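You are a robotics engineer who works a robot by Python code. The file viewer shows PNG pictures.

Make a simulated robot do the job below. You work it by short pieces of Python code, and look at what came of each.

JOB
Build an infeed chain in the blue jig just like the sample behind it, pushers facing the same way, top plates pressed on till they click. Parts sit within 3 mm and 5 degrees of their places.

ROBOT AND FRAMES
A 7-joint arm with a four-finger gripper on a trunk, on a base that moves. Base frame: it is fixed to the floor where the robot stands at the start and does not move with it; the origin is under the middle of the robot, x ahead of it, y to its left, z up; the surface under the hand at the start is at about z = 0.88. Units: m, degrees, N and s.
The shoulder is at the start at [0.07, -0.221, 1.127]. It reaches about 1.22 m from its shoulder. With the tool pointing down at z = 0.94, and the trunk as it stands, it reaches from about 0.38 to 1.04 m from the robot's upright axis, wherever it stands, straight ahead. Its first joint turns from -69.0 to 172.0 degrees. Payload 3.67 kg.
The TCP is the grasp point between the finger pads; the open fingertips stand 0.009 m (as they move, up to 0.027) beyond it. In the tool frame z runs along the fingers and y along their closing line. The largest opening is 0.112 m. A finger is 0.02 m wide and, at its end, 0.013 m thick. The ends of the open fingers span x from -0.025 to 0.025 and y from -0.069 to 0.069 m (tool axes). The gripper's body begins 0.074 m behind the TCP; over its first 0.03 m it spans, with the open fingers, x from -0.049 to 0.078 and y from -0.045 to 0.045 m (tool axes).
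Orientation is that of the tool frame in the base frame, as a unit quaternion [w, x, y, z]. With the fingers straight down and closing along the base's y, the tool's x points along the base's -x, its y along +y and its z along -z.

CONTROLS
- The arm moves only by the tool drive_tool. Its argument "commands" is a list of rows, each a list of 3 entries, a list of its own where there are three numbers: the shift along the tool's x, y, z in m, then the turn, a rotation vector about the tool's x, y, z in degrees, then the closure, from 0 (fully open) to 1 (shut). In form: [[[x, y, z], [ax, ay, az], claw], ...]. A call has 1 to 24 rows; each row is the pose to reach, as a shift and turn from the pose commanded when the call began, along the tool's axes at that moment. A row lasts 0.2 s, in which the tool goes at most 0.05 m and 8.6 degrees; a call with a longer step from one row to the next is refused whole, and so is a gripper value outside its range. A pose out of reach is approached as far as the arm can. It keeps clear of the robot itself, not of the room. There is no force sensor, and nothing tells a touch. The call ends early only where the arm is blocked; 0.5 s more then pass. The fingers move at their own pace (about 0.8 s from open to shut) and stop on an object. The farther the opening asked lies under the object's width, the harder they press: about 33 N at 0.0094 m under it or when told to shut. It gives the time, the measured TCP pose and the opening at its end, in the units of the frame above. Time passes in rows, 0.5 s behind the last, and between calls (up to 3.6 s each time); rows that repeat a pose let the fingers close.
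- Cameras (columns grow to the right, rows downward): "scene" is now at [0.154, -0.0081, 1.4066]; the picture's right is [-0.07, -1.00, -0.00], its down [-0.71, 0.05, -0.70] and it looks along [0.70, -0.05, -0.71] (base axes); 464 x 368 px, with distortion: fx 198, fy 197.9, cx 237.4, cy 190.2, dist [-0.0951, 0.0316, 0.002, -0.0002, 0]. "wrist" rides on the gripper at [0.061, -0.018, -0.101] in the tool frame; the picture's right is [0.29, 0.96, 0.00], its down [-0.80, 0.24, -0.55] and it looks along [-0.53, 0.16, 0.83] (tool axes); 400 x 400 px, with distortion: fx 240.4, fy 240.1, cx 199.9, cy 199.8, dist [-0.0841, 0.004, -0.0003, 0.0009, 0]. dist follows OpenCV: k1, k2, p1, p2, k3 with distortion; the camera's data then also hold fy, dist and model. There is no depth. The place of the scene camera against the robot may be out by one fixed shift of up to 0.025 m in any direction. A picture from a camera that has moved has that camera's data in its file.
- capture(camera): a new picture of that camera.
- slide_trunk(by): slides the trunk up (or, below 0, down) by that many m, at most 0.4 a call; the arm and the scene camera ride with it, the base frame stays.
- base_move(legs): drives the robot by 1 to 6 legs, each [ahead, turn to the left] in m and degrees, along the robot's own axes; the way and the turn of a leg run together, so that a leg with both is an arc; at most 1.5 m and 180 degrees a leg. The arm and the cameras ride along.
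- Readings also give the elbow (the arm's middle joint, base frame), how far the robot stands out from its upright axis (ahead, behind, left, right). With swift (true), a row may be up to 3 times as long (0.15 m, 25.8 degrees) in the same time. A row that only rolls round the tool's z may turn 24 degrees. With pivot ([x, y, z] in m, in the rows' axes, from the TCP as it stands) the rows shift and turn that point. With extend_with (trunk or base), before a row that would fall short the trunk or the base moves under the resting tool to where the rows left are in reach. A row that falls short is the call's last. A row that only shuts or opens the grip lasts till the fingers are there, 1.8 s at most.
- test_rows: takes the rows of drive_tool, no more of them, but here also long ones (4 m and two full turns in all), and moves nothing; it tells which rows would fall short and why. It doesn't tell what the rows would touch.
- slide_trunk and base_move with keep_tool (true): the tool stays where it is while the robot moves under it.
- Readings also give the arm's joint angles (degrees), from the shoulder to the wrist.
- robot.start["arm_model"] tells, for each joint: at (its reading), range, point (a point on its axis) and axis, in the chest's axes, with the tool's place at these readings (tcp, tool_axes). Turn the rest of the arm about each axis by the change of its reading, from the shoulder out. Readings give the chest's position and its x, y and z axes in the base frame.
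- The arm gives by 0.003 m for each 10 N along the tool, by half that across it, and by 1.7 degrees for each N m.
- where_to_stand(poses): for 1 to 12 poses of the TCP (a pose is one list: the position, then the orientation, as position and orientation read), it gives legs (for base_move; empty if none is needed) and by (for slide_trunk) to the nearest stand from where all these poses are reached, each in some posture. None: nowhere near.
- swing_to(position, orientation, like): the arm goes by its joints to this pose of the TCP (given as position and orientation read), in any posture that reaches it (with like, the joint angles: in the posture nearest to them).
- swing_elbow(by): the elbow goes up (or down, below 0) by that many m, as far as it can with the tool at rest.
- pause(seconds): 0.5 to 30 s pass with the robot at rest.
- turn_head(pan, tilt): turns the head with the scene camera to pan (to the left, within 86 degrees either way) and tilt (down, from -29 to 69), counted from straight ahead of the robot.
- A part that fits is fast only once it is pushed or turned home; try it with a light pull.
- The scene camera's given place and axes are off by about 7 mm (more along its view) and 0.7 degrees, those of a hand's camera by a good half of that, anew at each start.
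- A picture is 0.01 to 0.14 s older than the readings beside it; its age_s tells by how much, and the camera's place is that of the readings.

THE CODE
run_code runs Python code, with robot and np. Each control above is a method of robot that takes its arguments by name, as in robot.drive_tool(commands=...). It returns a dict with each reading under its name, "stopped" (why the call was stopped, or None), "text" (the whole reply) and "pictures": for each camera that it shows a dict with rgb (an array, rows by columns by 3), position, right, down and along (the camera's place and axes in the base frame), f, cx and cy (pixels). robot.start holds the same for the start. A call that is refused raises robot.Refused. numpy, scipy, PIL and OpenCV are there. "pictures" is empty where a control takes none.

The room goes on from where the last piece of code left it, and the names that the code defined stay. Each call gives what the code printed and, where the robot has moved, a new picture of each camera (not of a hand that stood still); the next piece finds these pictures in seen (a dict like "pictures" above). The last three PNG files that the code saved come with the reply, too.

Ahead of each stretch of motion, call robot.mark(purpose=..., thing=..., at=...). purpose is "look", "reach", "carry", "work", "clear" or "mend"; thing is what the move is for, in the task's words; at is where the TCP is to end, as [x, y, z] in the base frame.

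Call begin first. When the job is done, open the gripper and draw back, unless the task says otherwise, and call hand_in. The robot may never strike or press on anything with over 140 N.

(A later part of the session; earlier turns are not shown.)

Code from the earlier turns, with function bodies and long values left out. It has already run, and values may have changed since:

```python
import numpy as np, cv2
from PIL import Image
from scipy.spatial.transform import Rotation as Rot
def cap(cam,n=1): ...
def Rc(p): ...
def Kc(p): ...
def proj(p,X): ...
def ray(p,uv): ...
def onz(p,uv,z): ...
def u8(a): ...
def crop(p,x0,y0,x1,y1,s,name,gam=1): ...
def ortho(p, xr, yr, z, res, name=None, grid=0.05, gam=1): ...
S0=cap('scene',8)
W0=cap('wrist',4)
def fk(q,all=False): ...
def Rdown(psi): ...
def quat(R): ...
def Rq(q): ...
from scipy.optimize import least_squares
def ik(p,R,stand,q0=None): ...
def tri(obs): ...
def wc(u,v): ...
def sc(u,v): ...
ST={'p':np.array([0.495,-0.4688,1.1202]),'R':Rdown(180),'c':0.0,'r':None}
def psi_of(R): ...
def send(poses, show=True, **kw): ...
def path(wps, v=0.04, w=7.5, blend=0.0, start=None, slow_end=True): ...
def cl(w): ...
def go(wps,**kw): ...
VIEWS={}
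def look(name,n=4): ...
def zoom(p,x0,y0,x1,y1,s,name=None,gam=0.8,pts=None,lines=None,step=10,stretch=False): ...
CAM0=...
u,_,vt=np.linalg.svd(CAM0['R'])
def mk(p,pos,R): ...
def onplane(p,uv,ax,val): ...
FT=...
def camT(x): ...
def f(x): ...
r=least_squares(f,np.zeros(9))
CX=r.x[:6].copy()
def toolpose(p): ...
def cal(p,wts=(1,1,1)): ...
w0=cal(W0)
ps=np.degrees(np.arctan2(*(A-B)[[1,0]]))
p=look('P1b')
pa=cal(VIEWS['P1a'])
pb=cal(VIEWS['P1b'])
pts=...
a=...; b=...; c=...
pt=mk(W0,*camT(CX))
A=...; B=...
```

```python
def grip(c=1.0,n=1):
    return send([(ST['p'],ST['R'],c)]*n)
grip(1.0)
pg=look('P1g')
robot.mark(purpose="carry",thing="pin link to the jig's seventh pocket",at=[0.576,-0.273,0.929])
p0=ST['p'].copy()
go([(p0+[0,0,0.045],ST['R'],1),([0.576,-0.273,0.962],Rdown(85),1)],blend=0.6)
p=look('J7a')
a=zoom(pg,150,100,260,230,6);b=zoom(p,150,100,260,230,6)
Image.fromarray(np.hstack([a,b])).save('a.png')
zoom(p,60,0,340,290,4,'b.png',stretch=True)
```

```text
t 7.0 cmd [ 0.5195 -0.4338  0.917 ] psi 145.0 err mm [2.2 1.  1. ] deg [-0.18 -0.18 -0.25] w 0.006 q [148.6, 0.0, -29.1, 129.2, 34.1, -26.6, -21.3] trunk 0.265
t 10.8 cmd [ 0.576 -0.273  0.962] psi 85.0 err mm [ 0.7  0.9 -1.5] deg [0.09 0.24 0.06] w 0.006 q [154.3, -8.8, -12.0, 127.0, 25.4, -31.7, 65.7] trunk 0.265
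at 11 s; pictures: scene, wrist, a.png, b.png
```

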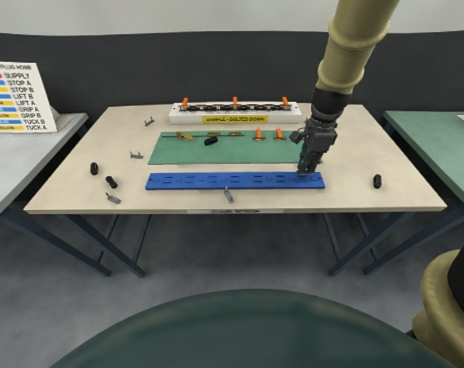

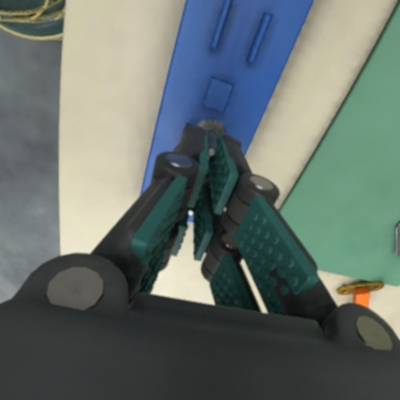

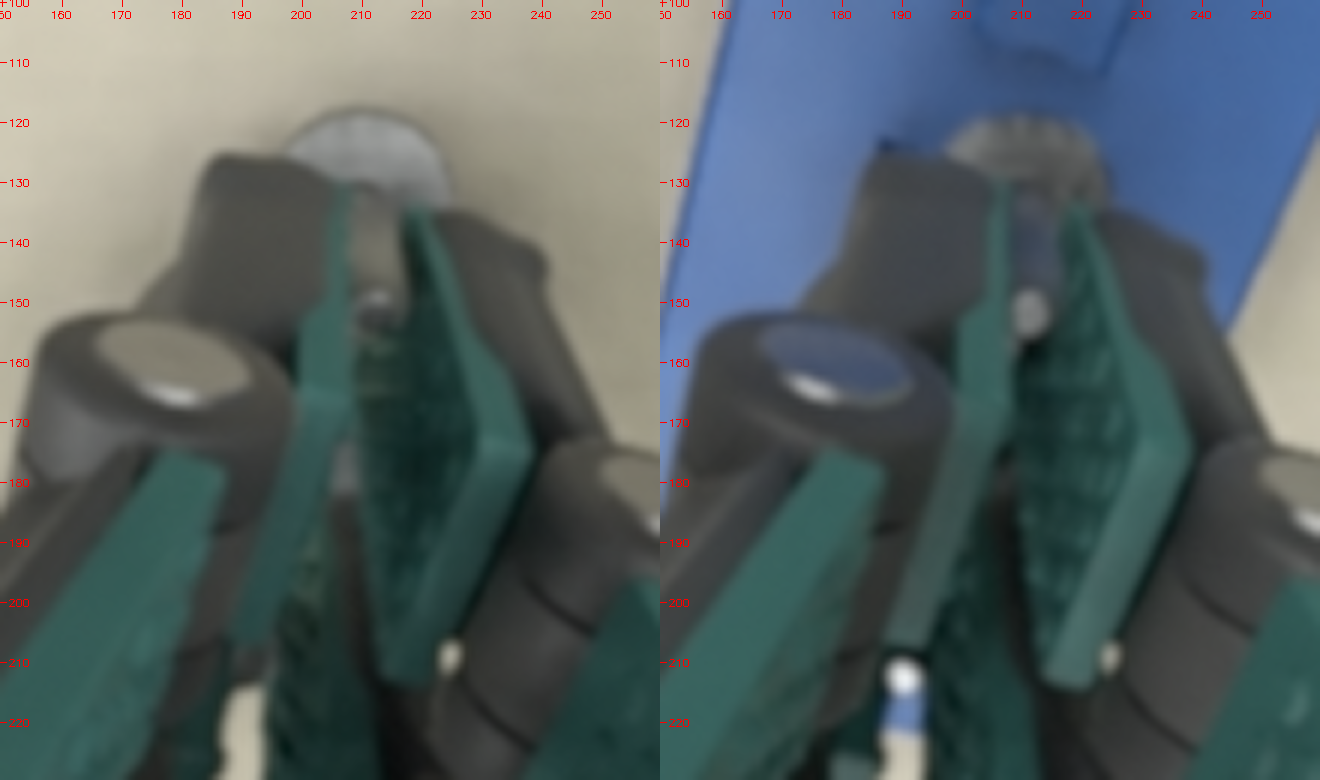

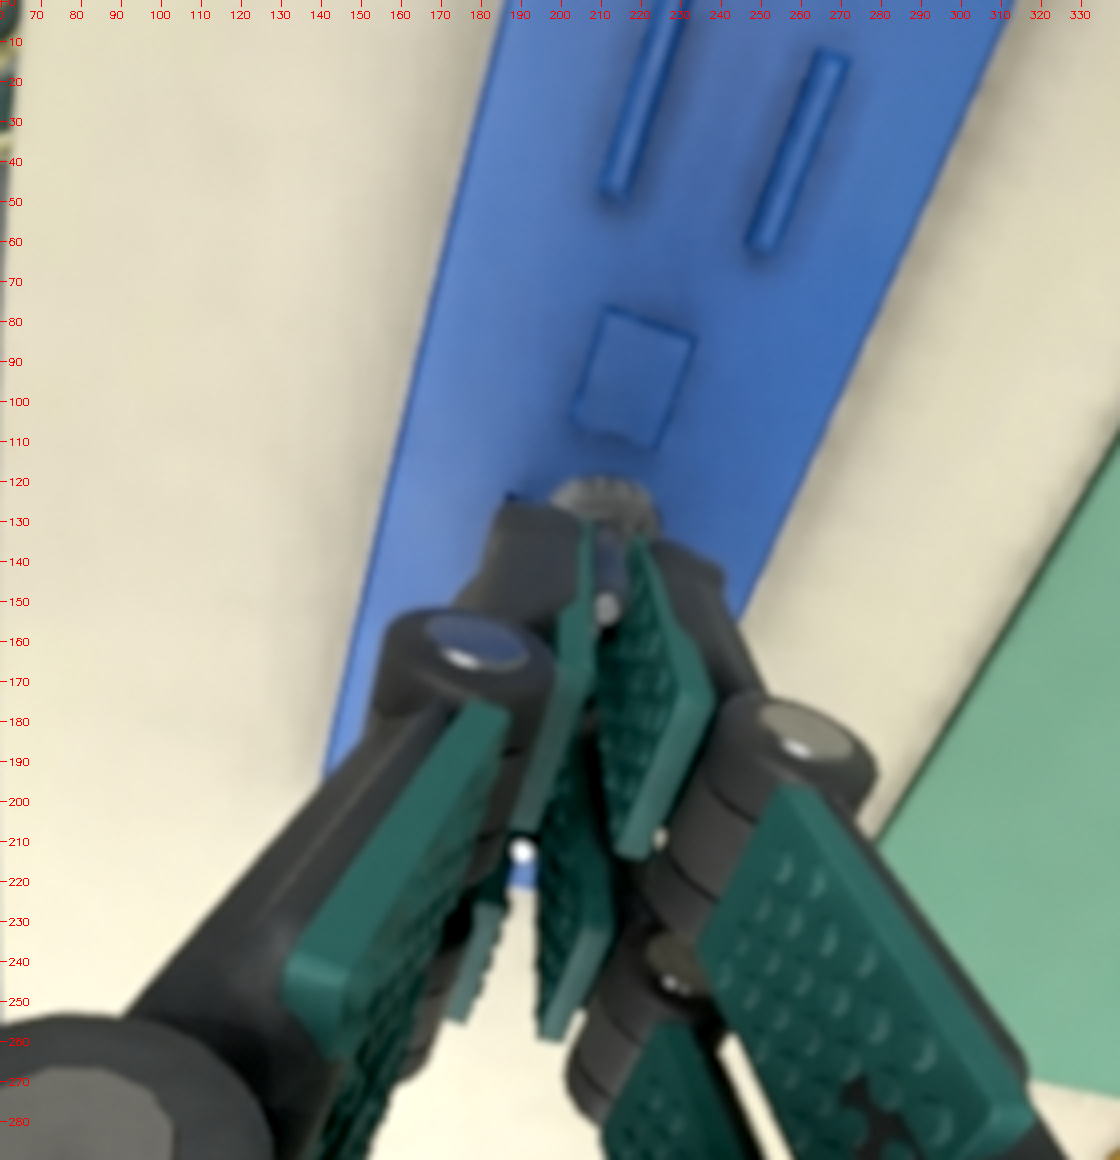

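```python
p=VIEWS['J7a']
def zoomg(p,x0,y0,x1,y1,s,name=None,**kw):
    q=dict(p);g=p['rgb'].astype(np.float32);g=g[...,2]*0.6+g[...,1]*0.4
    q['rgb']=np.repeat(g[...,None],3,2);return zoom(q,x0,y0,x1,y1,s,name,stretch=True,gam=1,**kw)
zoomg(p,190,0,285,122,10,'a.png')
zoom(VIEWS['P1b'],335,125,400,245,9,'b.png',stretch=True)
ortho(cal(p),(0.53,0.63),(-0.33,-0.15),0.893,0.00015,'c.png',grid=0.01)
```

```text
at 11 s; pictures: a.png, b.png, c.png
```

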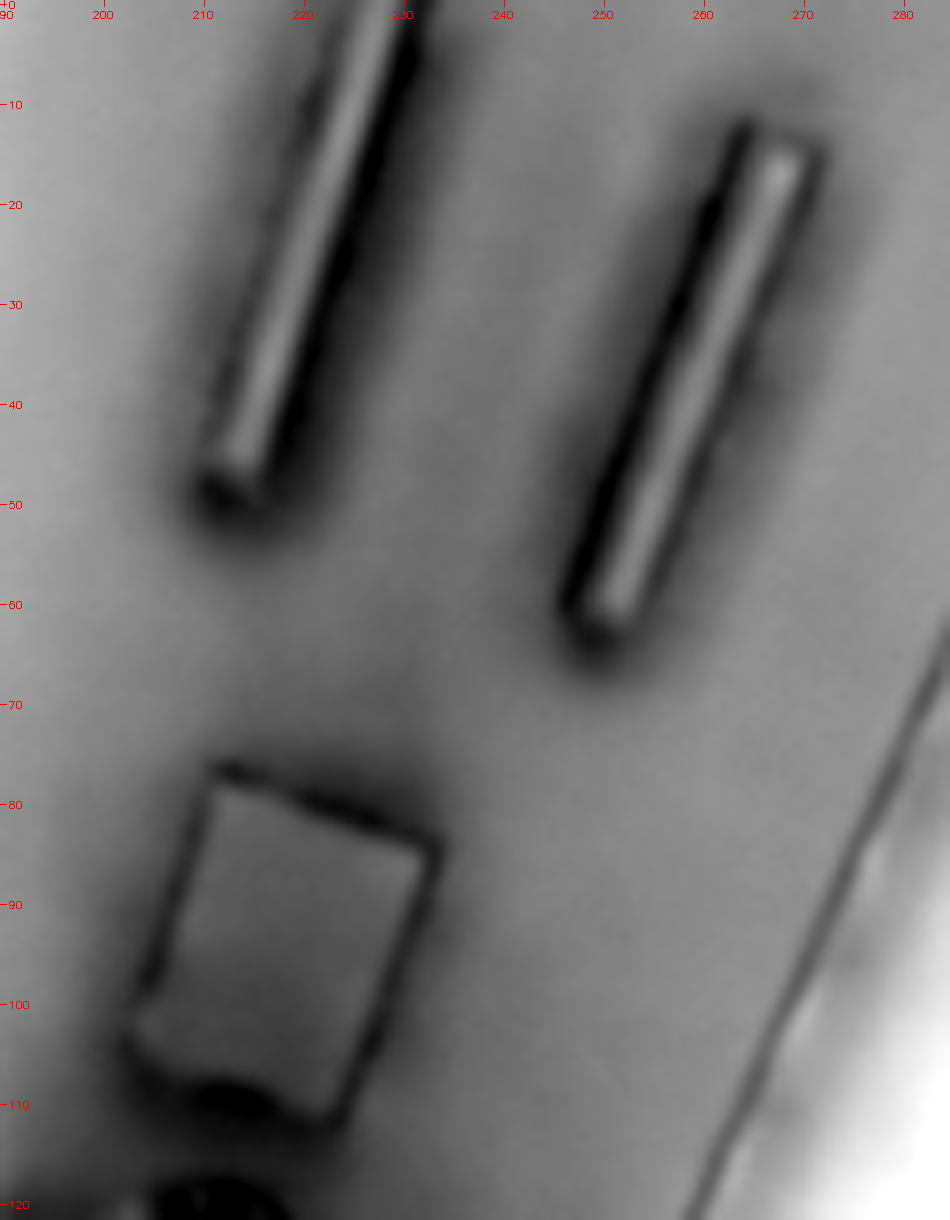

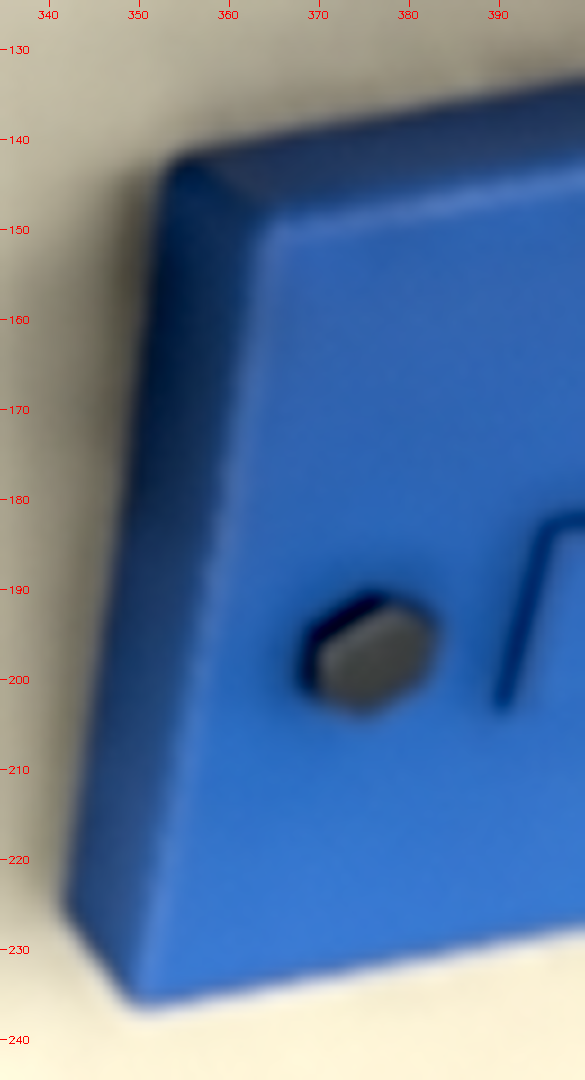

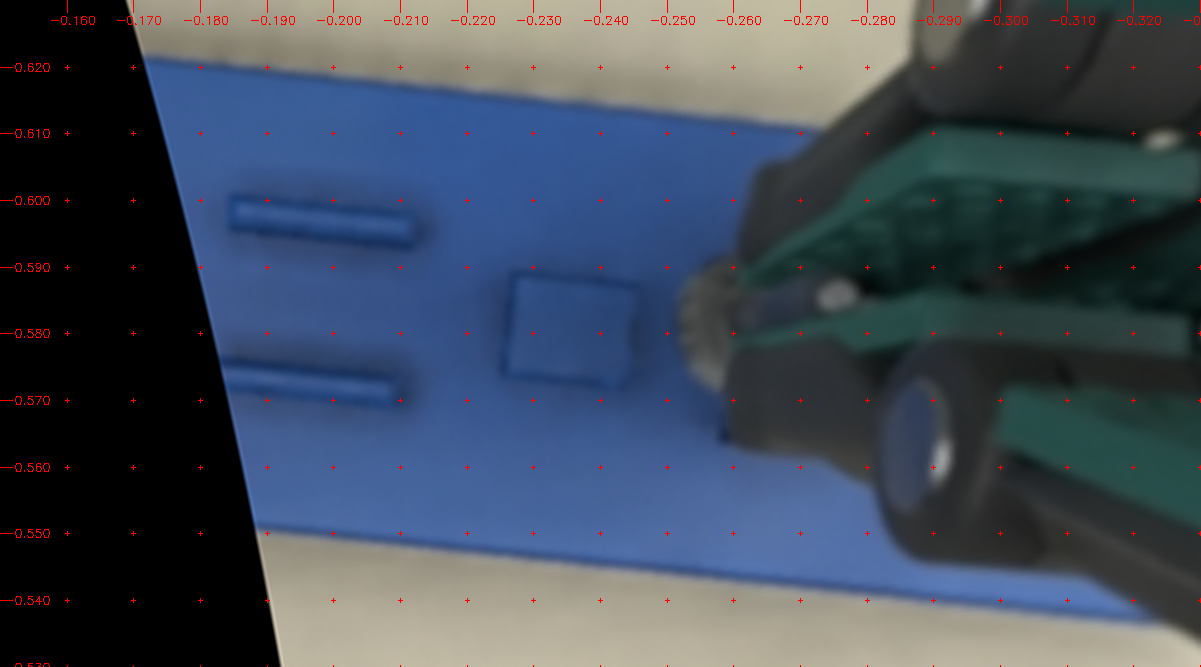

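```python
from scipy.ndimage import map_coordinates, gaussian_filter
from scipy.sparse import lil_matrix
def Rz(a): return Rot.from_euler('z',a,degrees=True).as_matrix()
def Rv(v): return Rot.from_rotvec(np.radians(v)).as_matrix()
PAR={};PRI={};OBS=[]
def par(n,v,sig):
    v=np.atleast_1d(np.array(v,float));PAR[n]=v.copy();PRI[n]=(v.copy(),np.broadcast_to(np.array(sig,float),v.shape).copy())
par('cx',[0]*6,[2.5]*3+[0.3]*3); PAR['cx']=CX.copy()
par('jig',[597,-45,890,84.7],[20,20,10,3])      # mm, mm, mm, deg
par('pitch',38.1,0.3)
par('jd',[300,35,12,289,2.5,9.2,7.8,2,14,12.1,4],[10,3,3,10,1.5,2,2,2,3,2,2]) # L W th boltX boltH bx by bh rl ry rh
par('ext',[9,26.5,27,0.4],[0.4,2,0.4,0.5])
par('pin',[3,25,9,3],[1,2,1,.5])
def addview(n):
    p=VIEWS[n];T=toolpose(p)
    t=(T[0][0]+T[1][0]+T[2][0]*0.7)/2.7;R=Rot.from_matrix([b[1] for b in T]).mean([1,1,.5]).as_matrix()
    p['t0'],p['R0']=t,R;par('v'+n,[0]*6,[0.55]*3+[0.09]*3)
def tool(n,P=None):
    P=P or PAR;p=VIEWS[n];x=P['v'+n];return p['t0']+x[:3]/1000,Rv(x[3:])@p['R0']
def cam(n,P=None):
    P=P or PAR;t,R=tool(n,P);cp,cR=camT(P['cx']);return mk(VIEWS[n],t+R@cp,R@cR)
def tcam(n,P=None):
    P=P or PAR;return mk(VIEWS[n],*camT(P['cx']))
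def J(X,P=None):
    j=(P or PAR)['jig'];return (np.asarray(X,float)@Rz(j[3]).T+j[:3])/1000
def Jinv(X): j=PAR['jig'];return (np.asarray(X,float)*1000-j[:3])@Rz(j[3])
def PK(k,P=None): return (4-k)*2*(P or PAR)['pitch'][0]
def ob(n,fn,uv,sig=0.5,nrm=None,intool=False,tag=None):
    OBS.append(dict(v=n,fn=fn,uv=np.array(uv,float).reshape(-1,2),sig=sig,nrm=nrm,intool=intool,tag=tag))
class Rec(dict):
    def __getitem__(s,k): s.used.add(k);return dict.__getitem__(s,k)
def ores(o,P):
    c=tcam(o['v'],P) if o['intool'] else cam(o['v'],P)
    e=proj(c,np.array(o['fn'](P),float).reshape(-1,3))-o['uv']
    return (e.ravel() if o['nrm'] is None else (e*o['nrm']).sum(1))/o['sig']
def solve(free=None,verbose=False,it=6):
    free=list(PAR) if free is None else list(free)
    for o in OBS:
        if 'dep' not in o: r=Rec(PAR);r.used=set();ores(o,r);o['dep']=r.used
    ix={};n=0
    for k in free: ix[k]=n;n+=len(PAR[k])
    O=[o for o in OBS if o['dep']&set(free)]
    for _ in range(it):
        H=np.zeros((n,n));g=np.zeros(n)
        for k in free:
            i=np.arange(ix[k],ix[k]+len(PAR[k]));H[i,i]+=1/PRI[k][1]**2;g[i]+=(PAR[k]-PRI[k][0])/PRI[k][1]**2
        for o in O:
            r0=ores(o,PAR);cols=[];ii=[]
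            for k in o['dep']:
                if k not in ix: continue
                for j in range(len(PAR[k])):
                    PAR[k][j]+=1e-3;cols.append((ores(o,PAR)-r0)/1e-3);PAR[k][j]-=1e-3;ii.append(ix[k]+j)
            A=np.array(cols).T;w=1/np.sqrt(1+(r0/2)**2)
            H[np.ix_(ii,ii)]+=A.T@(A*w[:,None]);g[ii]+=A.T@(r0*w)
        d=-np.linalg.solve(H,g)
        for k in free: PAR[k]+=d[ix[k]:ix[k]+len(PAR[k])]
        if np.abs(d).max()<0.01: break
    C=np.linalg.inv(H);SD.update({k:np.sqrt(np.diag(C))[ix[k]:ix[k]+len(PAR[k])] for k in free})
    if verbose:
        for o in O:
            r=ores(o,PAR)*o['sig'];print(o['v'],o['tag'],r.round(1) if len(r)<17 else 'rms %.2f n %d'%(np.sqrt((r**2).mean()),len(r)))
SD={}
def show(*ks):
    for k in ks: print(k,PAR[k].round(2),'+-',SD.get(k,np.zeros(1)).round(2))
np.set_printoptions(suppress=True,linewidth=170)
for n in ['W0','P1a','P1b','P1g','J7a']: addview(n)
# fingertips
def tips(n,w,ei,L):
    ob(n,lambda P:[[X,sg*(w/2+P['ext'][3]/1000),P['ext'][ei]/1000] for X,sg,u,v in L],[l[2:] for l in L],0.5,intool=True,tag='tips')
tips('W0',0.1119,0,FT[0][1]);tips('P1a',0.0398,1,FT[1][1])
tips('P1b',0.0301,2,[(0.025,1,240.5,139.3),(0.005,1,227.2,169.6),(-0.005,1,221.5,184.8),(-0.025,1,211.2,209.5),(0.025,-1,185.3,123)])
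# pin link 1
def L(name,X,P=None):
    q=(P or PAR)[name];return (np.asarray(X,float)@Rz(q[3]).T+q[:3])/1000
par('P1',[519,-434,878,145],[10,10,10,5])
def pinpts(name): return lambda P:L(name,[[s_*P['pitch'][0]/2,0,P['pin'][0]+h*P['pin'][1]] for s_ in(1,-1) for h in (0,1)],P)
for i,n in enumerate(['W0','P1a','P1b']): ob(n,pinpts('P1'),[q[i+1] for q in pts],0.4,tag='P1')
def jc(sx,sy,top): return lambda P:J([sx*P['jd'][0],sy*P['jd'][1],0 if top else -P['jd'][2]],P)
def jbolt(sx): return lambda P:J([sx*P['jd'][3],0,P['jd'][4]],P)
def jblk(k,sx,sy): return lambda P:J([PK(k,P)+sx*P['jd'][5],sy*P['jd'][6],P['jd'][7]],P)   # k = 0.5 .. 7.5
def jrail(k,sx,sy): return lambda P:J([PK(k,P)+sx*P['jd'][8],sy*P['jd'][9],P['jd'][10]],P)
def obs(n,L_,sig=0.5,tag=None): ob(n,lambda P:[f(P) for f,_ in L_],[uv for _,uv in L_],sig,tag=tag)
obs('W0',[(jc(-1,1,0),(272.8,152.2)),(jc(-1,-1,1),(252.6,191)),(jc(-1,-1,0),(250.5,187.6)),(jbolt(-1),(269.5,177.5))],tag='jig')
obs('P1a',[(jc(-1,1,0),(312.6,115.8)),(jc(-1,1,1),(318,120)),(jc(-1,-1,1),(316.5,193.2)),(jc(-1,-1,0),(310.4,186)),(jbolt(-1),(332.2,158.5))],tag='jig')
obs('P1a',[(jblk(7.5,-1,1),(346.2,147.2)),(jblk(7.5,1,1),(369,143)),(jblk(7.5,-1,-1),(345.5,164)),(jrail(7,-1,1),(388.5,134.5)),(jrail(7,-1,-1),(383.8,161.3))],0.7,tag='feat')
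obs('P1b',[(jc(-1,1,0),(353.5,141.7)),(jc(-1,1,1),(363.5,149)),(jc(-1,-1,1),(349.6,237)),(jc(-1,-1,0),(341,225)),(jbolt(-1),(376.6,197.5)),(jblk(7.5,-1,1),(396.3,183.3)),(jblk(7.5,-1,-1),(391,203.7))],tag='jig')
obs('J7a',[(jblk(6.5,1,1),(210.8,76.5)),(jblk(6.5,1,-1),(233.6,84.3)),(jblk(6.5,-1,-1),(223.2,112.8)),(jblk(6.5,-1,1),(201.8,105.2)),(jrail(6,1,-1),(268.2,13.3)),(jrail(6,-1,-1),(250.6,62.3)),(jrail(6,-1,1),(213.3,47.5))],tag='feat')
solve()
def jigedges(n,rng=4):
    # blue / not-blue outline along both long sides
    global OBS
    OBS[:]=[o for o in OBS if not(o['v']==n and o['tag']=='jedge')]
    c=cam(n);im=VIEWS[n]['rgb'];jd=PAR['jd'];cj=Jinv(c['position'])
    for sy in (1,-1):
        top=not(sy*cj[1]>jd[1]);z=0 if top else -jd[2]
        Xs=[];U=[];N=[]
        for X in np.arange(-jd[0]+6,jd[0]-6,5.):
            Q=J([[X,sy*jd[1],z],[X+1,sy*jd[1],z],[X,sy*(jd[1]+1),z]])
            d=(Q[0]-c['position'])@Rc(c)
            if d[2]<0.05 or np.hypot(d[0],d[1])/d[2]>1.15: continue
            a,b,o=proj(c,Q);t=(b-a)/np.linalg.norm(b-a);nn=np.array([-t[1],t[0]]);nn*=np.sign(nn@(o-a))
            if min(a)<rng+5 or max(a)>394-rng: continue
            s_=np.arange(-rng-3,rng+3.01,.25);pts_=a+s_[:,None,None]*nn+np.array([-1,0,1])[None,:,None]*t
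            pr=np.stack([map_coordinates(im[...,k],[pts_[...,1],pts_[...,0]],order=1).mean(1) for k in range(3)],1)
            i_,o_=pr[:4].mean(0),pr[-4:].mean(0)
            if not(i_[2]>i_[0]+25 and i_[2]>i_[1]+12 and o_[0]>o_[2]+8 and o_[0]>90): continue
            g=np.gradient(gaussian_filter(pr[:,0],2));k=np.argmax(g)
            if k<6 or k>len(g)-7: continue
            w=np.clip(g[k-5:k+6]-0.5*g[k],0,None);off=(s_[k-5:k+6]*w).sum()/w.sum()
            Xs.append(X);U.append(a+off*nn);N.append(nn)
        if len(Xs)>2:
            ob(n,lambda P,Xs=np.array(Xs),sy=sy,top=top:J(np.c_[Xs,Xs*0+sy*P['jd'][1],Xs*0-(0 if top else P['jd'][2])],P),U,0.25*np.sqrt(len(Xs)/2),nrm=np.array(N),tag='jedge')
for n in ['W0','P1a','P1b','J7a']: jigedges(n)
solve(verbose=True)
show(*PAR)
```

```text
W0 tips [-0.  -0.2  0.  -0.1  0.1  0.4  0.3 -0.6  0.2  0.5 -0.2  0.4 -0.1 -0.2  0.3 -0.2]
P1a tips [-0.6 -0.  -0.1  0.3  0.2  0.   0.2  0.   0.2 -0.2]
P1b tips [-0.5 -0.4  0.1  0.7  0.  -0.3 -0.   0.4 -0.3 -0.5]
W0 P1 [ 0.1 -0.2  0.2  0.1 -0.1 -0.3  0.   0.5]
P1a P1 [-0.1  0.2  0.1  0.2 -0.2  0.1  0.1  0.1]
P1b P1 [ 0.1 -0.2 -0.  -0.2 -0.3  0.1  0.3 -0.1]
W0 jig [-0.1 -0.5 -0.6  0.6  0.1  0.   0.3  0. ]
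P1a jig [-0.6 -0.3  0.6 -0.3 -0.5  0.   0.3  0.3  0.2 -0.2]
P1a feat [ 0.6 -0.3 -0.1 -0.4 -0.4 -0.4  0.3  0.3  0.1 -0.1]
P1b jig [-0.5 -0.3  1.   0.3 -0.2  0.1  0.3  1.  -0.2  0.1 -0.   0.5 -0.  -0.1]
J7a feat [ 0.1 -0.2  0.1  0.1  0.1 -0.3 -0.2  0.1  0.3  0.2 -0.7 -0.5 -0.7  0.3]
W0 jedge rms 0.09 n 39
W0 jedge rms 0.07 n 18
P1a jedge [ 0.1  0.  -0.   0.1 -0.1  0.  -0.  -0.  -0.  -0.  -0.1 -0. ]
P1a jedge [ 0.1  0.   0.   0.  -0.  -0.1 -0.   0.   0.1  0.1  0.   0.  -0. ]
P1b jedge [ 0.  -0.   0.1 -0.1]
P1b jedge [ 0.  -0.  -0.1 -0.1 -0.2]
J7a jedge rms 0.15 n 25
J7a jedge rms 0.08 n 19
cx [ 0.09 -1.91  1.39 -0.38 -0.01 -0.14] +- [0.3  0.34 0.48 0.12 0.13 0.09]
jig [600.14 -45.89 893.22  84.06] +- [0.77 1.02 0.78 0.13]
pitch [38.07] +- [0.15]
jd [298.98  34.33  12.49 287.51   2.79   9.32   7.67   2.42  13.37  11.97   3.82] +- [1.03 0.13 0.31 1.06 0.43 0.14 0.13 0.33 0.16 0.18 0.59]
ext [ 8.97 26.76 26.99  0.48] +- [0.32 0.44 0.32 0.12]
pin [ 3.02 24.88  9.    3.  ] +- [1.   0.47 1.   0.5 ]
vW0 [-0.08  0.08  0.06  0.    0.01  0.  ] +- [0.46 0.46 0.51 0.08 0.08 0.07]
vP1a [ 0.   -0.14  0.35 -0.01  0.    0.06] +- [0.34 0.34 0.4  0.08 0.09 0.07]
vP1b [-0.26  0.22  0.04  0.01 -0.01 -0.06] +- [0.36 0.36 0.39 0.09 0.09 0.08]
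vP1g [0. 0. 0. 0. 0. 0.] +- [0.55 0.55 0.55 0.09 0.09 0.09]
vJ7a [ 0.33 -0.16 -0.47 -0.01 -0.01  0.04] +- [0.44 0.48 0.45 0.09 0.09 0.08]
P1 [ 518.69 -433.61  879.52  144.98] +- [0.44 0.38 1.41 0.29]
at 11 s; pictures: none, as the robot has not moved
```

```python
def dev(n):
    t,R=tool(n);c=VIEWS[n]['cmd'];return ((t-c[0])*1000).round(2),np.degrees(Rot.from_matrix(R@c[1].T).as_rotvec()).round(2)
for n in VIEWS: print(n,dev(n))
def totool(n,X): t,R=tool(n);return (np.asarray(X)-t)@R
print((totool('P1b',pinpts('P1')(PAR))*1000).round(2))
print(onz(tcam('J7a'),[(211.3,151.7),(190.2,212.3)],0.0103)*1000)
def stadium(r,z,half=19.05,a0=-90,a1=270,n=48):
    a=np.radians(np.linspace(a0,a1,n));return np.c_[np.where(np.cos(a)>=0,half,-half)+r*np.cos(a),r*np.sin(a),a*0+z]
def circ(c,r,n=24):
    a=np.linspace(0,2*np.pi,n);return np.array(c,float)+np.c_[r*np.cos(a),r*np.sin(a),a*0]
def cl_(a): return np.vstack([a,a[:1]])
c=cam('P1b')
a=zoom(VIEWS['P1b'],165,105,235,225,8,lines=[proj(c,L('P1',cl_(stadium(8.5,3)))),proj(c,L('P1',circ([19.05,0,3],3))),proj(c,L('P1',circ([-19.05,0,3],3)))])
c=tcam('J7a');H=np.array([0.6,0,35.3])
b=zoom(VIEWS['J7a'],165,105,235,225,8,lines=[proj(c,(cl_(stadium(8.5,0))+H)/1000),proj(c,(circ([19.05,0,-25],2)+H)/1000),proj(c,(circ([-19.05,0,-25],2)+H)/1000)])
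Image.fromarray(np.hstack([a,b])).save('a.png')
tg=J([PK(7),0,0]);print(tg)
R=Rdown(PAR['jig'][3])
go([(tg+[0,0,0.038+0.007]-R@[0.0006,0,0],R,1)])
p=look('J7b');addview('J7b');jigedges('J7b');solve()
zoomg(p,170,0,300,150,8,'b.png')
```

```text
W0 (array([ 0.39,  0.28, -0.25]), array([-0.09, -0.07,  0.01]))
P1a (array([0.34, 1.08, 1.01]), array([0.1 , 0.06, 0.25]))
P1b (array([0.83, 0.58, 0.27]), array([-0.19, -0.11, -0.22]))
P1g (array([1.19, 0.97, 0.54]), array([-0.17, -0.13, -0.18]))
J7a (array([ 0.48,  0.46, -1.2 ]), array([0.03, 0.21, 0.08]))
[[ 20.27  -1.26  34.67]
 [ 20.18  -1.3    9.79]
 [-17.8   -1.1   34.8 ]
 [-17.89  -1.15   9.92]]
[[ 19.66567724  -0.06368149  10.3       ]
 [-18.65472323  -0.00525944  10.3       ]]
[ 0.57648451 -0.27310454  0.89321687]
t 11.6 cmd [ 0.5764 -0.2737  0.9382] psi 84.1 err mm [ 0.6  0.5 -0. ] deg [-0.01 -0.16 -0.06] w 0.006 q [152.0, -7.8, -11.4, 127.4, 26.6, -28.4, 65.7] trunk 0.265
at 12 s; pictures: scene, wrist, a.png, b.png
```

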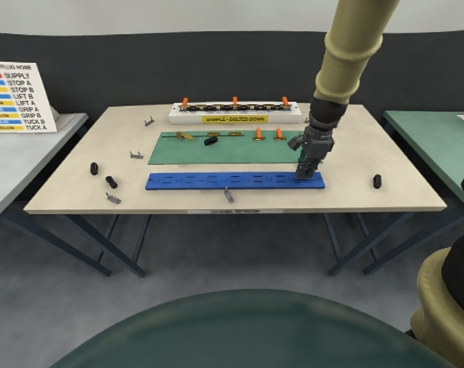

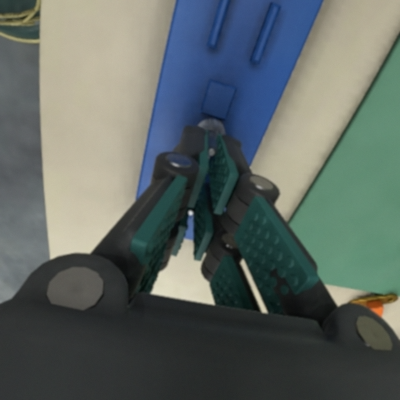

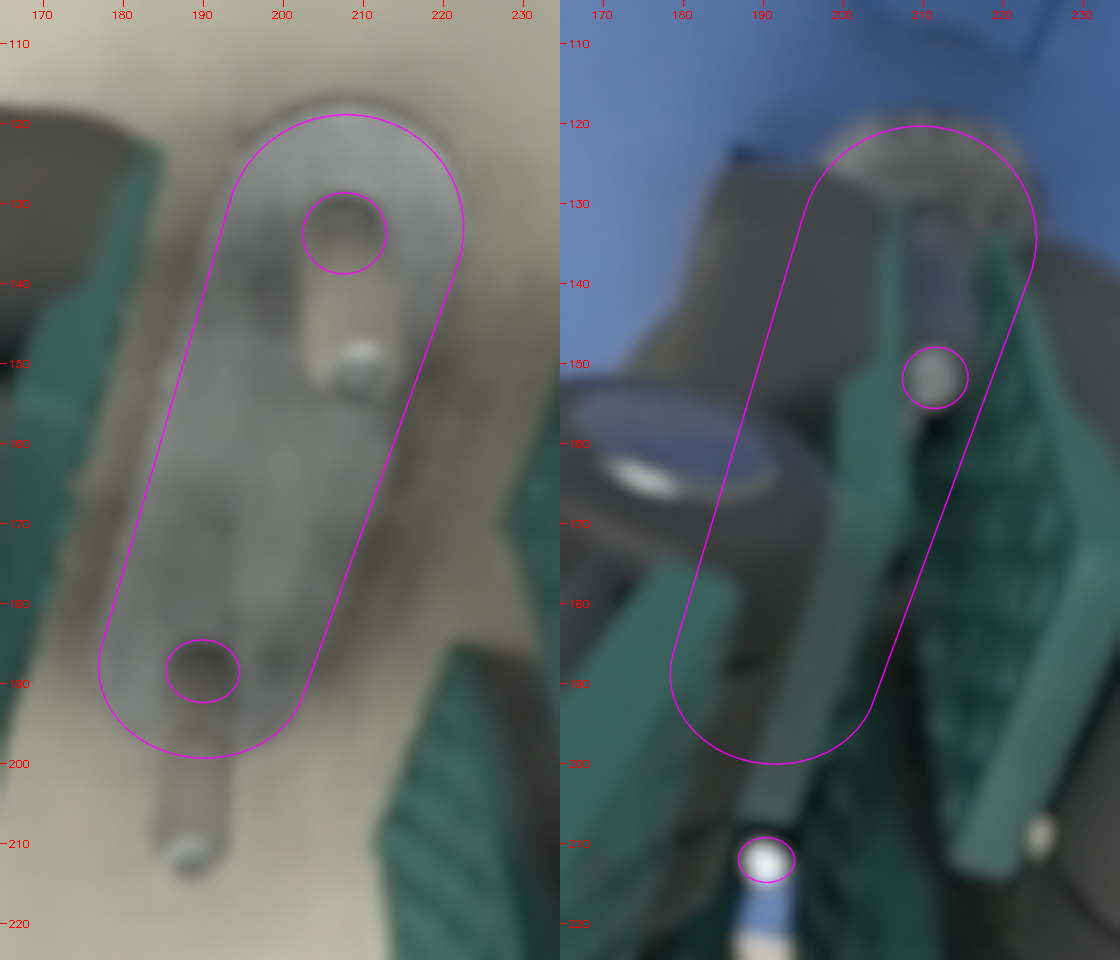

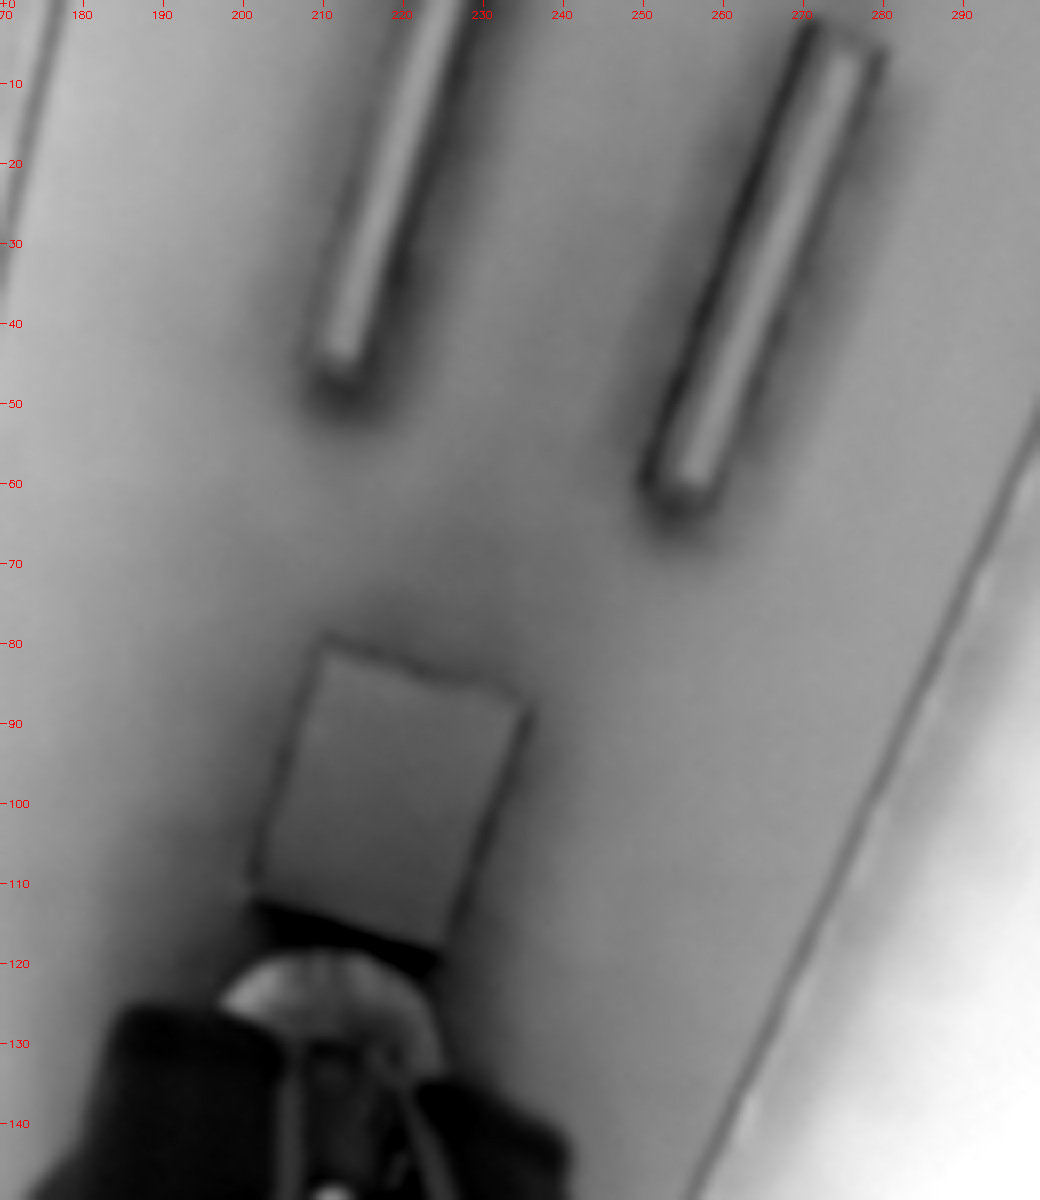

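```python
obs('J7b',[(jblk(6.5,1,1),(210.3,79.3)),(jblk(6.5,1,-1),(236,87.7)),(jblk(6.5,-1,-1),(224.7,118.3)),(jblk(6.5,-1,1),(201,111.5)),(jrail(6,1,-1),(276.3,4.3)),(jrail(6,-1,-1),(255.7,61.7)),(jrail(6,-1,1),(212,46))],tag='feat')
solve();show('jig','jd','cx','pitch');print(dev('J7b'))
t,R=tool('J7b');held=t+R@np.array([0.0009,0,0.0375])
d=J([PK(7),0,0])-held;print(d*1000,psi_of(R))
assert np.abs(d[:2]).max()<0.002
go([(ST['p']+d+[0,0,-0.0005],ST['R'],1)],v=0.005)
p=look('J7c');addview('J7c');jigedges('J7c');solve(['vJ7c']);print(dev('J7c'))
t,R=tool('J7c');print(Jinv(t+R@np.array([0.0009,0,0.0375]))-[PK(7),0,0])
zoom(p,170,70,260,170,8,'b.png')
```

```text
jig [599.62 -46.12 893.33  84.1 ] +- [0.65 0.82 0.69 0.12]
jd [298.35  34.45  12.32 286.85   2.83   9.15   7.54   2.42  13.39  11.95   4.33] +- [0.89 0.12 0.31 0.92 0.43 0.1  0.1  0.32 0.11 0.13 0.54]
cx [ 0.03 -2.26  1.34 -0.5   0.02 -0.21] +- [0.29 0.32 0.48 0.12 0.13 0.09]
pitch [37.99] +- [0.12]
(array([ 0.45,  0.4 , -0.1 ]), array([ 0.03, -0.12,  0.01]))
[-0.84259299 -0.43772327 -7.28982933] 84.06808233111626
t 12.4 cmd [ 0.5756 -0.2741  0.9304] psi 84.1 err mm [-0.5  1.   1.2] deg [ 0.07 -0.25 -0.06] w 0.006 q [151.4, -7.5, -11.3, 127.6, 26.7, -27.4, 65.4] trunk 0.265
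(array([0.38, 1.27, 0.94]), array([ 0.05, -0.17, -0.01]))
[0.88099605 0.12806841 0.542511  ]
at 12 s; pictures: scene, wrist, b.png
```

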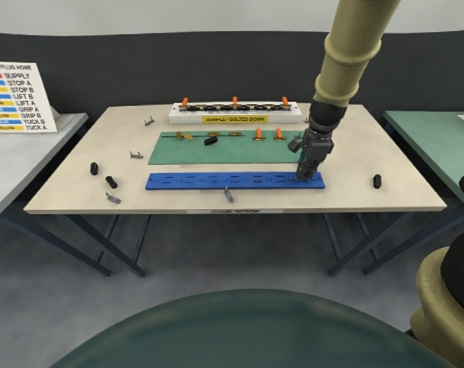

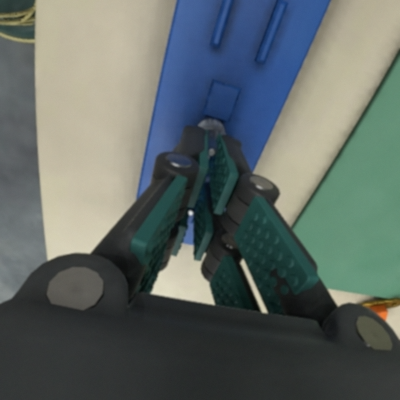

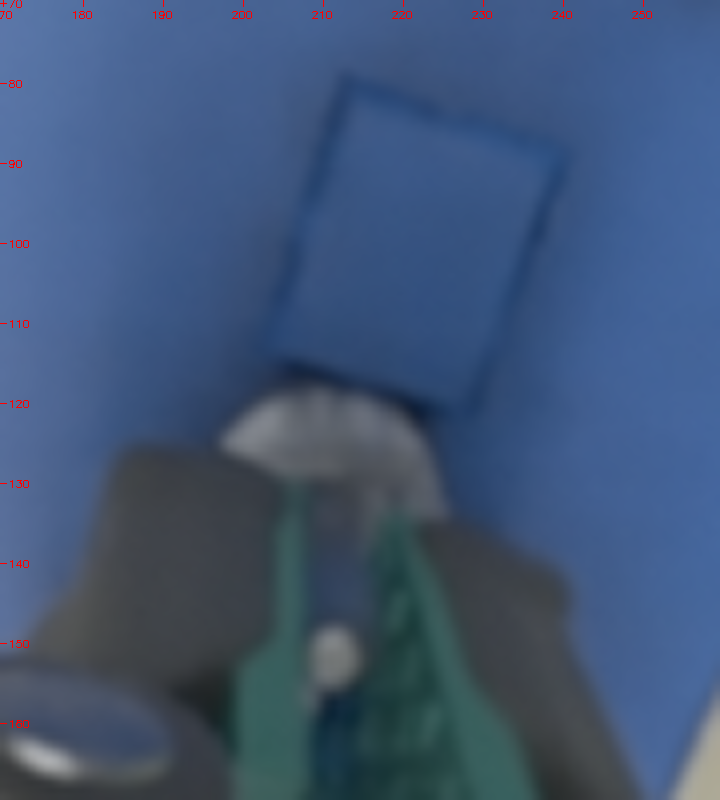

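```python
obs('J7c',[(jblk(6.5,1,1),(212.7,79.5)),(jblk(6.5,1,-1),(240.3,88.3)),(jblk(6.5,-1,-1),(228.3,121)),(jblk(6.5,-1,1),(203,113.3))],tag='feat')
robot.mark(purpose="clear",thing="pin link in the seventh pocket",at=ST['p'].tolist())
grip(cl(0.03))
p=look('J7d');addview('J7d');jigedges('J7d');solve()
def pinlines(c,name):
    P=PAR['pin'];h=PAR['pitch'][0]/2
    return [proj(c,L(name,cl_(stadium(8.7,P[0]))))]+[proj(c,L(name,circ([s_*h,0,P[0]+P[1]],1.8))) for s_ in(1,-1)]
def nominal(name,k,z=0,sig=[1.0,1.0,0.3,1.5]):
    par(name,np.r_[J([PK(k),0,z])*1000,PAR['jig'][3]],sig)
PAR['pin'][0]=2.4;PRI['pin'][0][0]=2.4;PRI['pin'][1][0]=0.3
nominal('L7',7)
zoom(p,160,70,260,230,6,'a.png',lines=pinlines(cam('J7d'),'L7'))
zoom(S0,140,180,340,230,8,'b.png')
zoom(S0,135,110,350,185,8,'c.png')
```

```text
t 13.0 cmd [ 0.5756 -0.2741  0.9304] psi 84.1 err mm [ 1.3 -0.4 -0.4] deg [0.09 0.08 0.1 ] w 0.0299 q [151.2, -7.6, -11.4, 127.5, 26.6, -27.8, 65.5] trunk 0.265
at 13 s; pictures: scene, wrist, a.png, b.png, c.png
```

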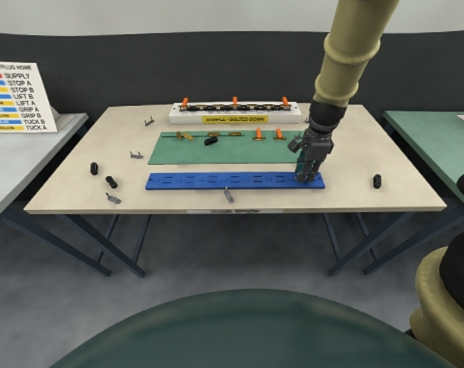

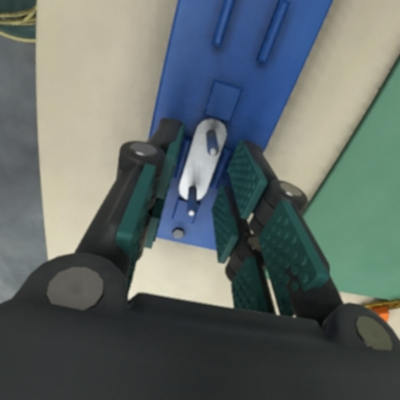

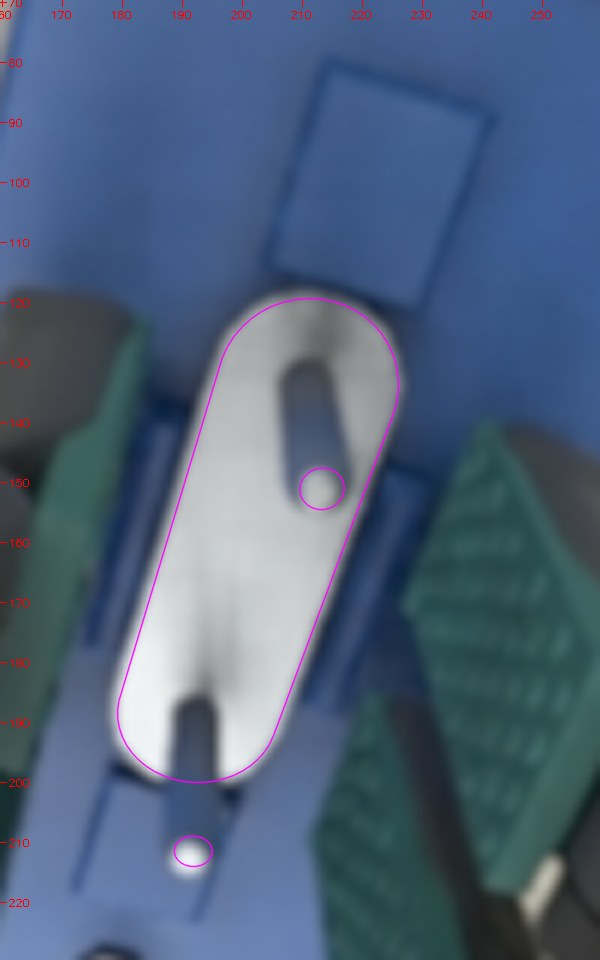

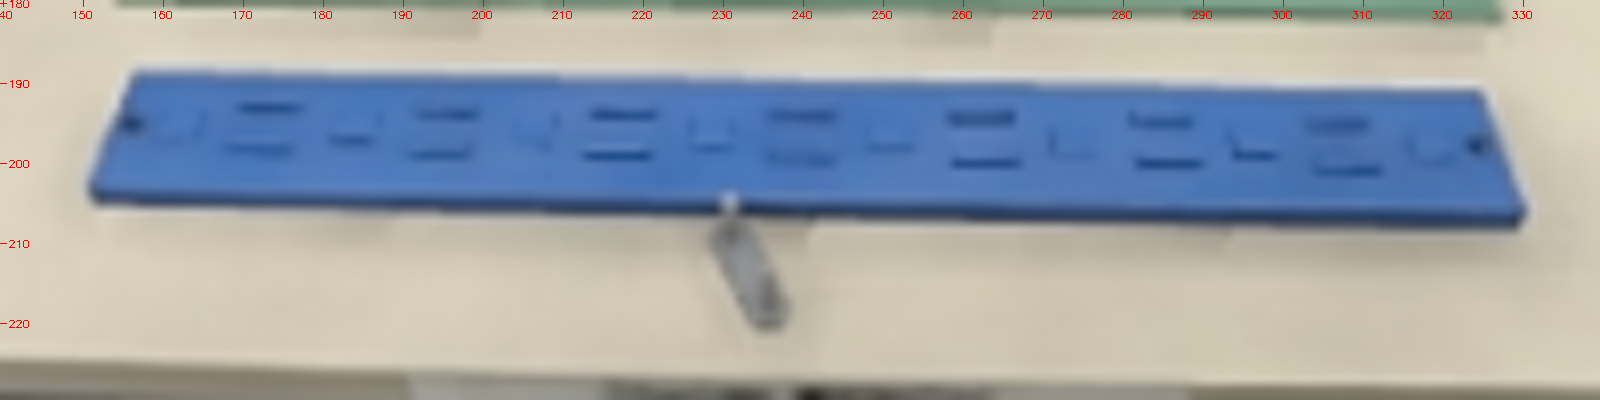

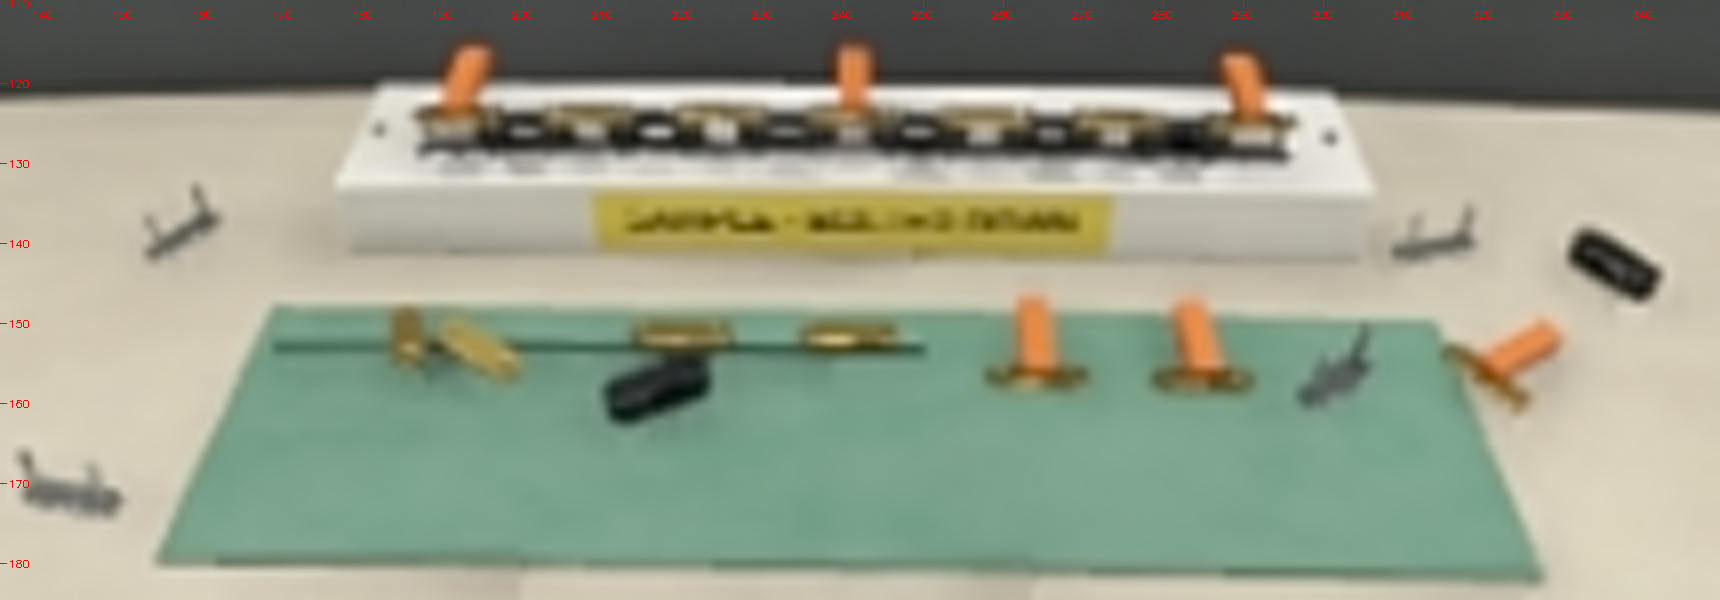

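```python
ob('J7d',lambda P:[pinpts('L7')(P)[i] for i in(0,1,2,3)],[(210.7,134.3),(213,151),(192.2,189.2),(191.3,212.3)],0.4,tag='L7')
obs('J7d',[(jblk(6.5,1,1),(214.3,79.5)),(jblk(6.5,1,-1),(241.8,88.7)),(jblk(6.5,-1,-1),(229.7,121.5)),(jblk(6.5,-1,1),(204.2,113.3)),(jblk(7.5,-1,1),(172.2,218.2)),(jblk(7.5,-1,-1),(192.5,223.3)),(jblk(7.5,1,1),(178.3,197.3))],tag='feat')
solve();show('jig','jd','cx','pitch','pin','L7')
ZT=(PAR['jig'][2]-PAR['jd'][2])/1000;print('table',ZT)
w0=cam('W0')
X3=[jc(1,-1,1)(PAR),jc(-1,-1,1)(PAR),jc(-1,1,0)(PAR),jc(1,1,0)(PAR),jbolt(1)(PAR),jbolt(-1)(PAR),onz(w0,(220.2,208.5),ZT+.002),onz(w0,(179,279.2),ZT+.002),L('P1',[0,0,2.4])]
U=[(156.5,188.4),(324.8,190.8),(329.7,208.5),(151.5,205.3),(156,195),(324.3,197.8),(327.7,182.3),(314.2,149.8),(357.8,210.5)]
def scam(p,x): return mk(p,p['position']+x[:3]/1000,Rv(x[3:])@Rc(p))
r=least_squares(lambda x:np.r_[((proj(scam(S0,x),X3)-U)/0.4).ravel(),x[:3]/15,x[3:]/0.6],np.zeros(6));print(r.x.round(2),r.fun.round(1))
SX=r.x;s0=scam(S0,SX)
ortho(s0,(0.47,1.07),(-0.62,0.56),ZT+0.002,0.00065,'a.png')
for n,uv in dict(P2=[(230.7,209.3),(235.6,218.2)],P3=[(115.5,211),(123.2,215.3)],P4=[(139.7,171),(148,172.3)],P5=[(154.8,140.7),(160.5,137)],P6=[(310.5,141.2),(317.5,139.7)],P7=[(298.6,159),(304,156)]).items():
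    A,B=onz(s0,uv,ZT+.003);print(n,((A+B)/2).round(3),np.linalg.norm(A-B).round(3),(np.degrees(np.arctan2(*(A-B)[[1,0]]))%180).round(0))
```

```text
jig [599.65 -45.43 892.41  84.16] +- [0.52 0.67 0.56 0.1 ]
jd [298.71  34.62  12.21 287.16   2.9    9.12   7.55   2.57  13.42  11.99   4.57] +- [0.78 0.11 0.31 0.81 0.43 0.07 0.07 0.29 0.11 0.13 0.52]
cx [-0.05 -2.28  1.56 -0.51  0.04 -0.23] +- [0.27 0.3  0.45 0.11 0.11 0.08]
pitch [38.03] +- [0.11]
pin [ 2.53 25.09  9.    3.  ] +- [0.29 0.34 1.   0.5 ]
L7 [ 576.05 -272.52  893.25   84.06] +- [0.28 0.36 0.29 0.35]
table 0.8802068677131648
[  2.82  -0.78 -16.67   0.44   0.74  -0.  ] [-0.2 -0.3  0.2  0.4 -0.8  0.3 -0.6  0.3  0.8 -0.2  0.7 -0.1 -0.6 -0.3 -0.   0.7  0.5 -0.6  0.2 -0.1 -1.1  0.7  1.2 -0. ]
P2 [ 0.538 -0.019  0.883] 0.039 20.0
P3 [0.568 0.356 0.883] 0.039 59.0
P4 [0.773 0.326 0.883] 0.039 73.0
P5 [1.018 0.322 0.883] 0.038 146.0
P6 [ 0.939 -0.429  0.883] 0.041 106.0
P7 [ 0.811 -0.326  0.883] 0.035 123.0
at 13 s; pictures: a.png
```

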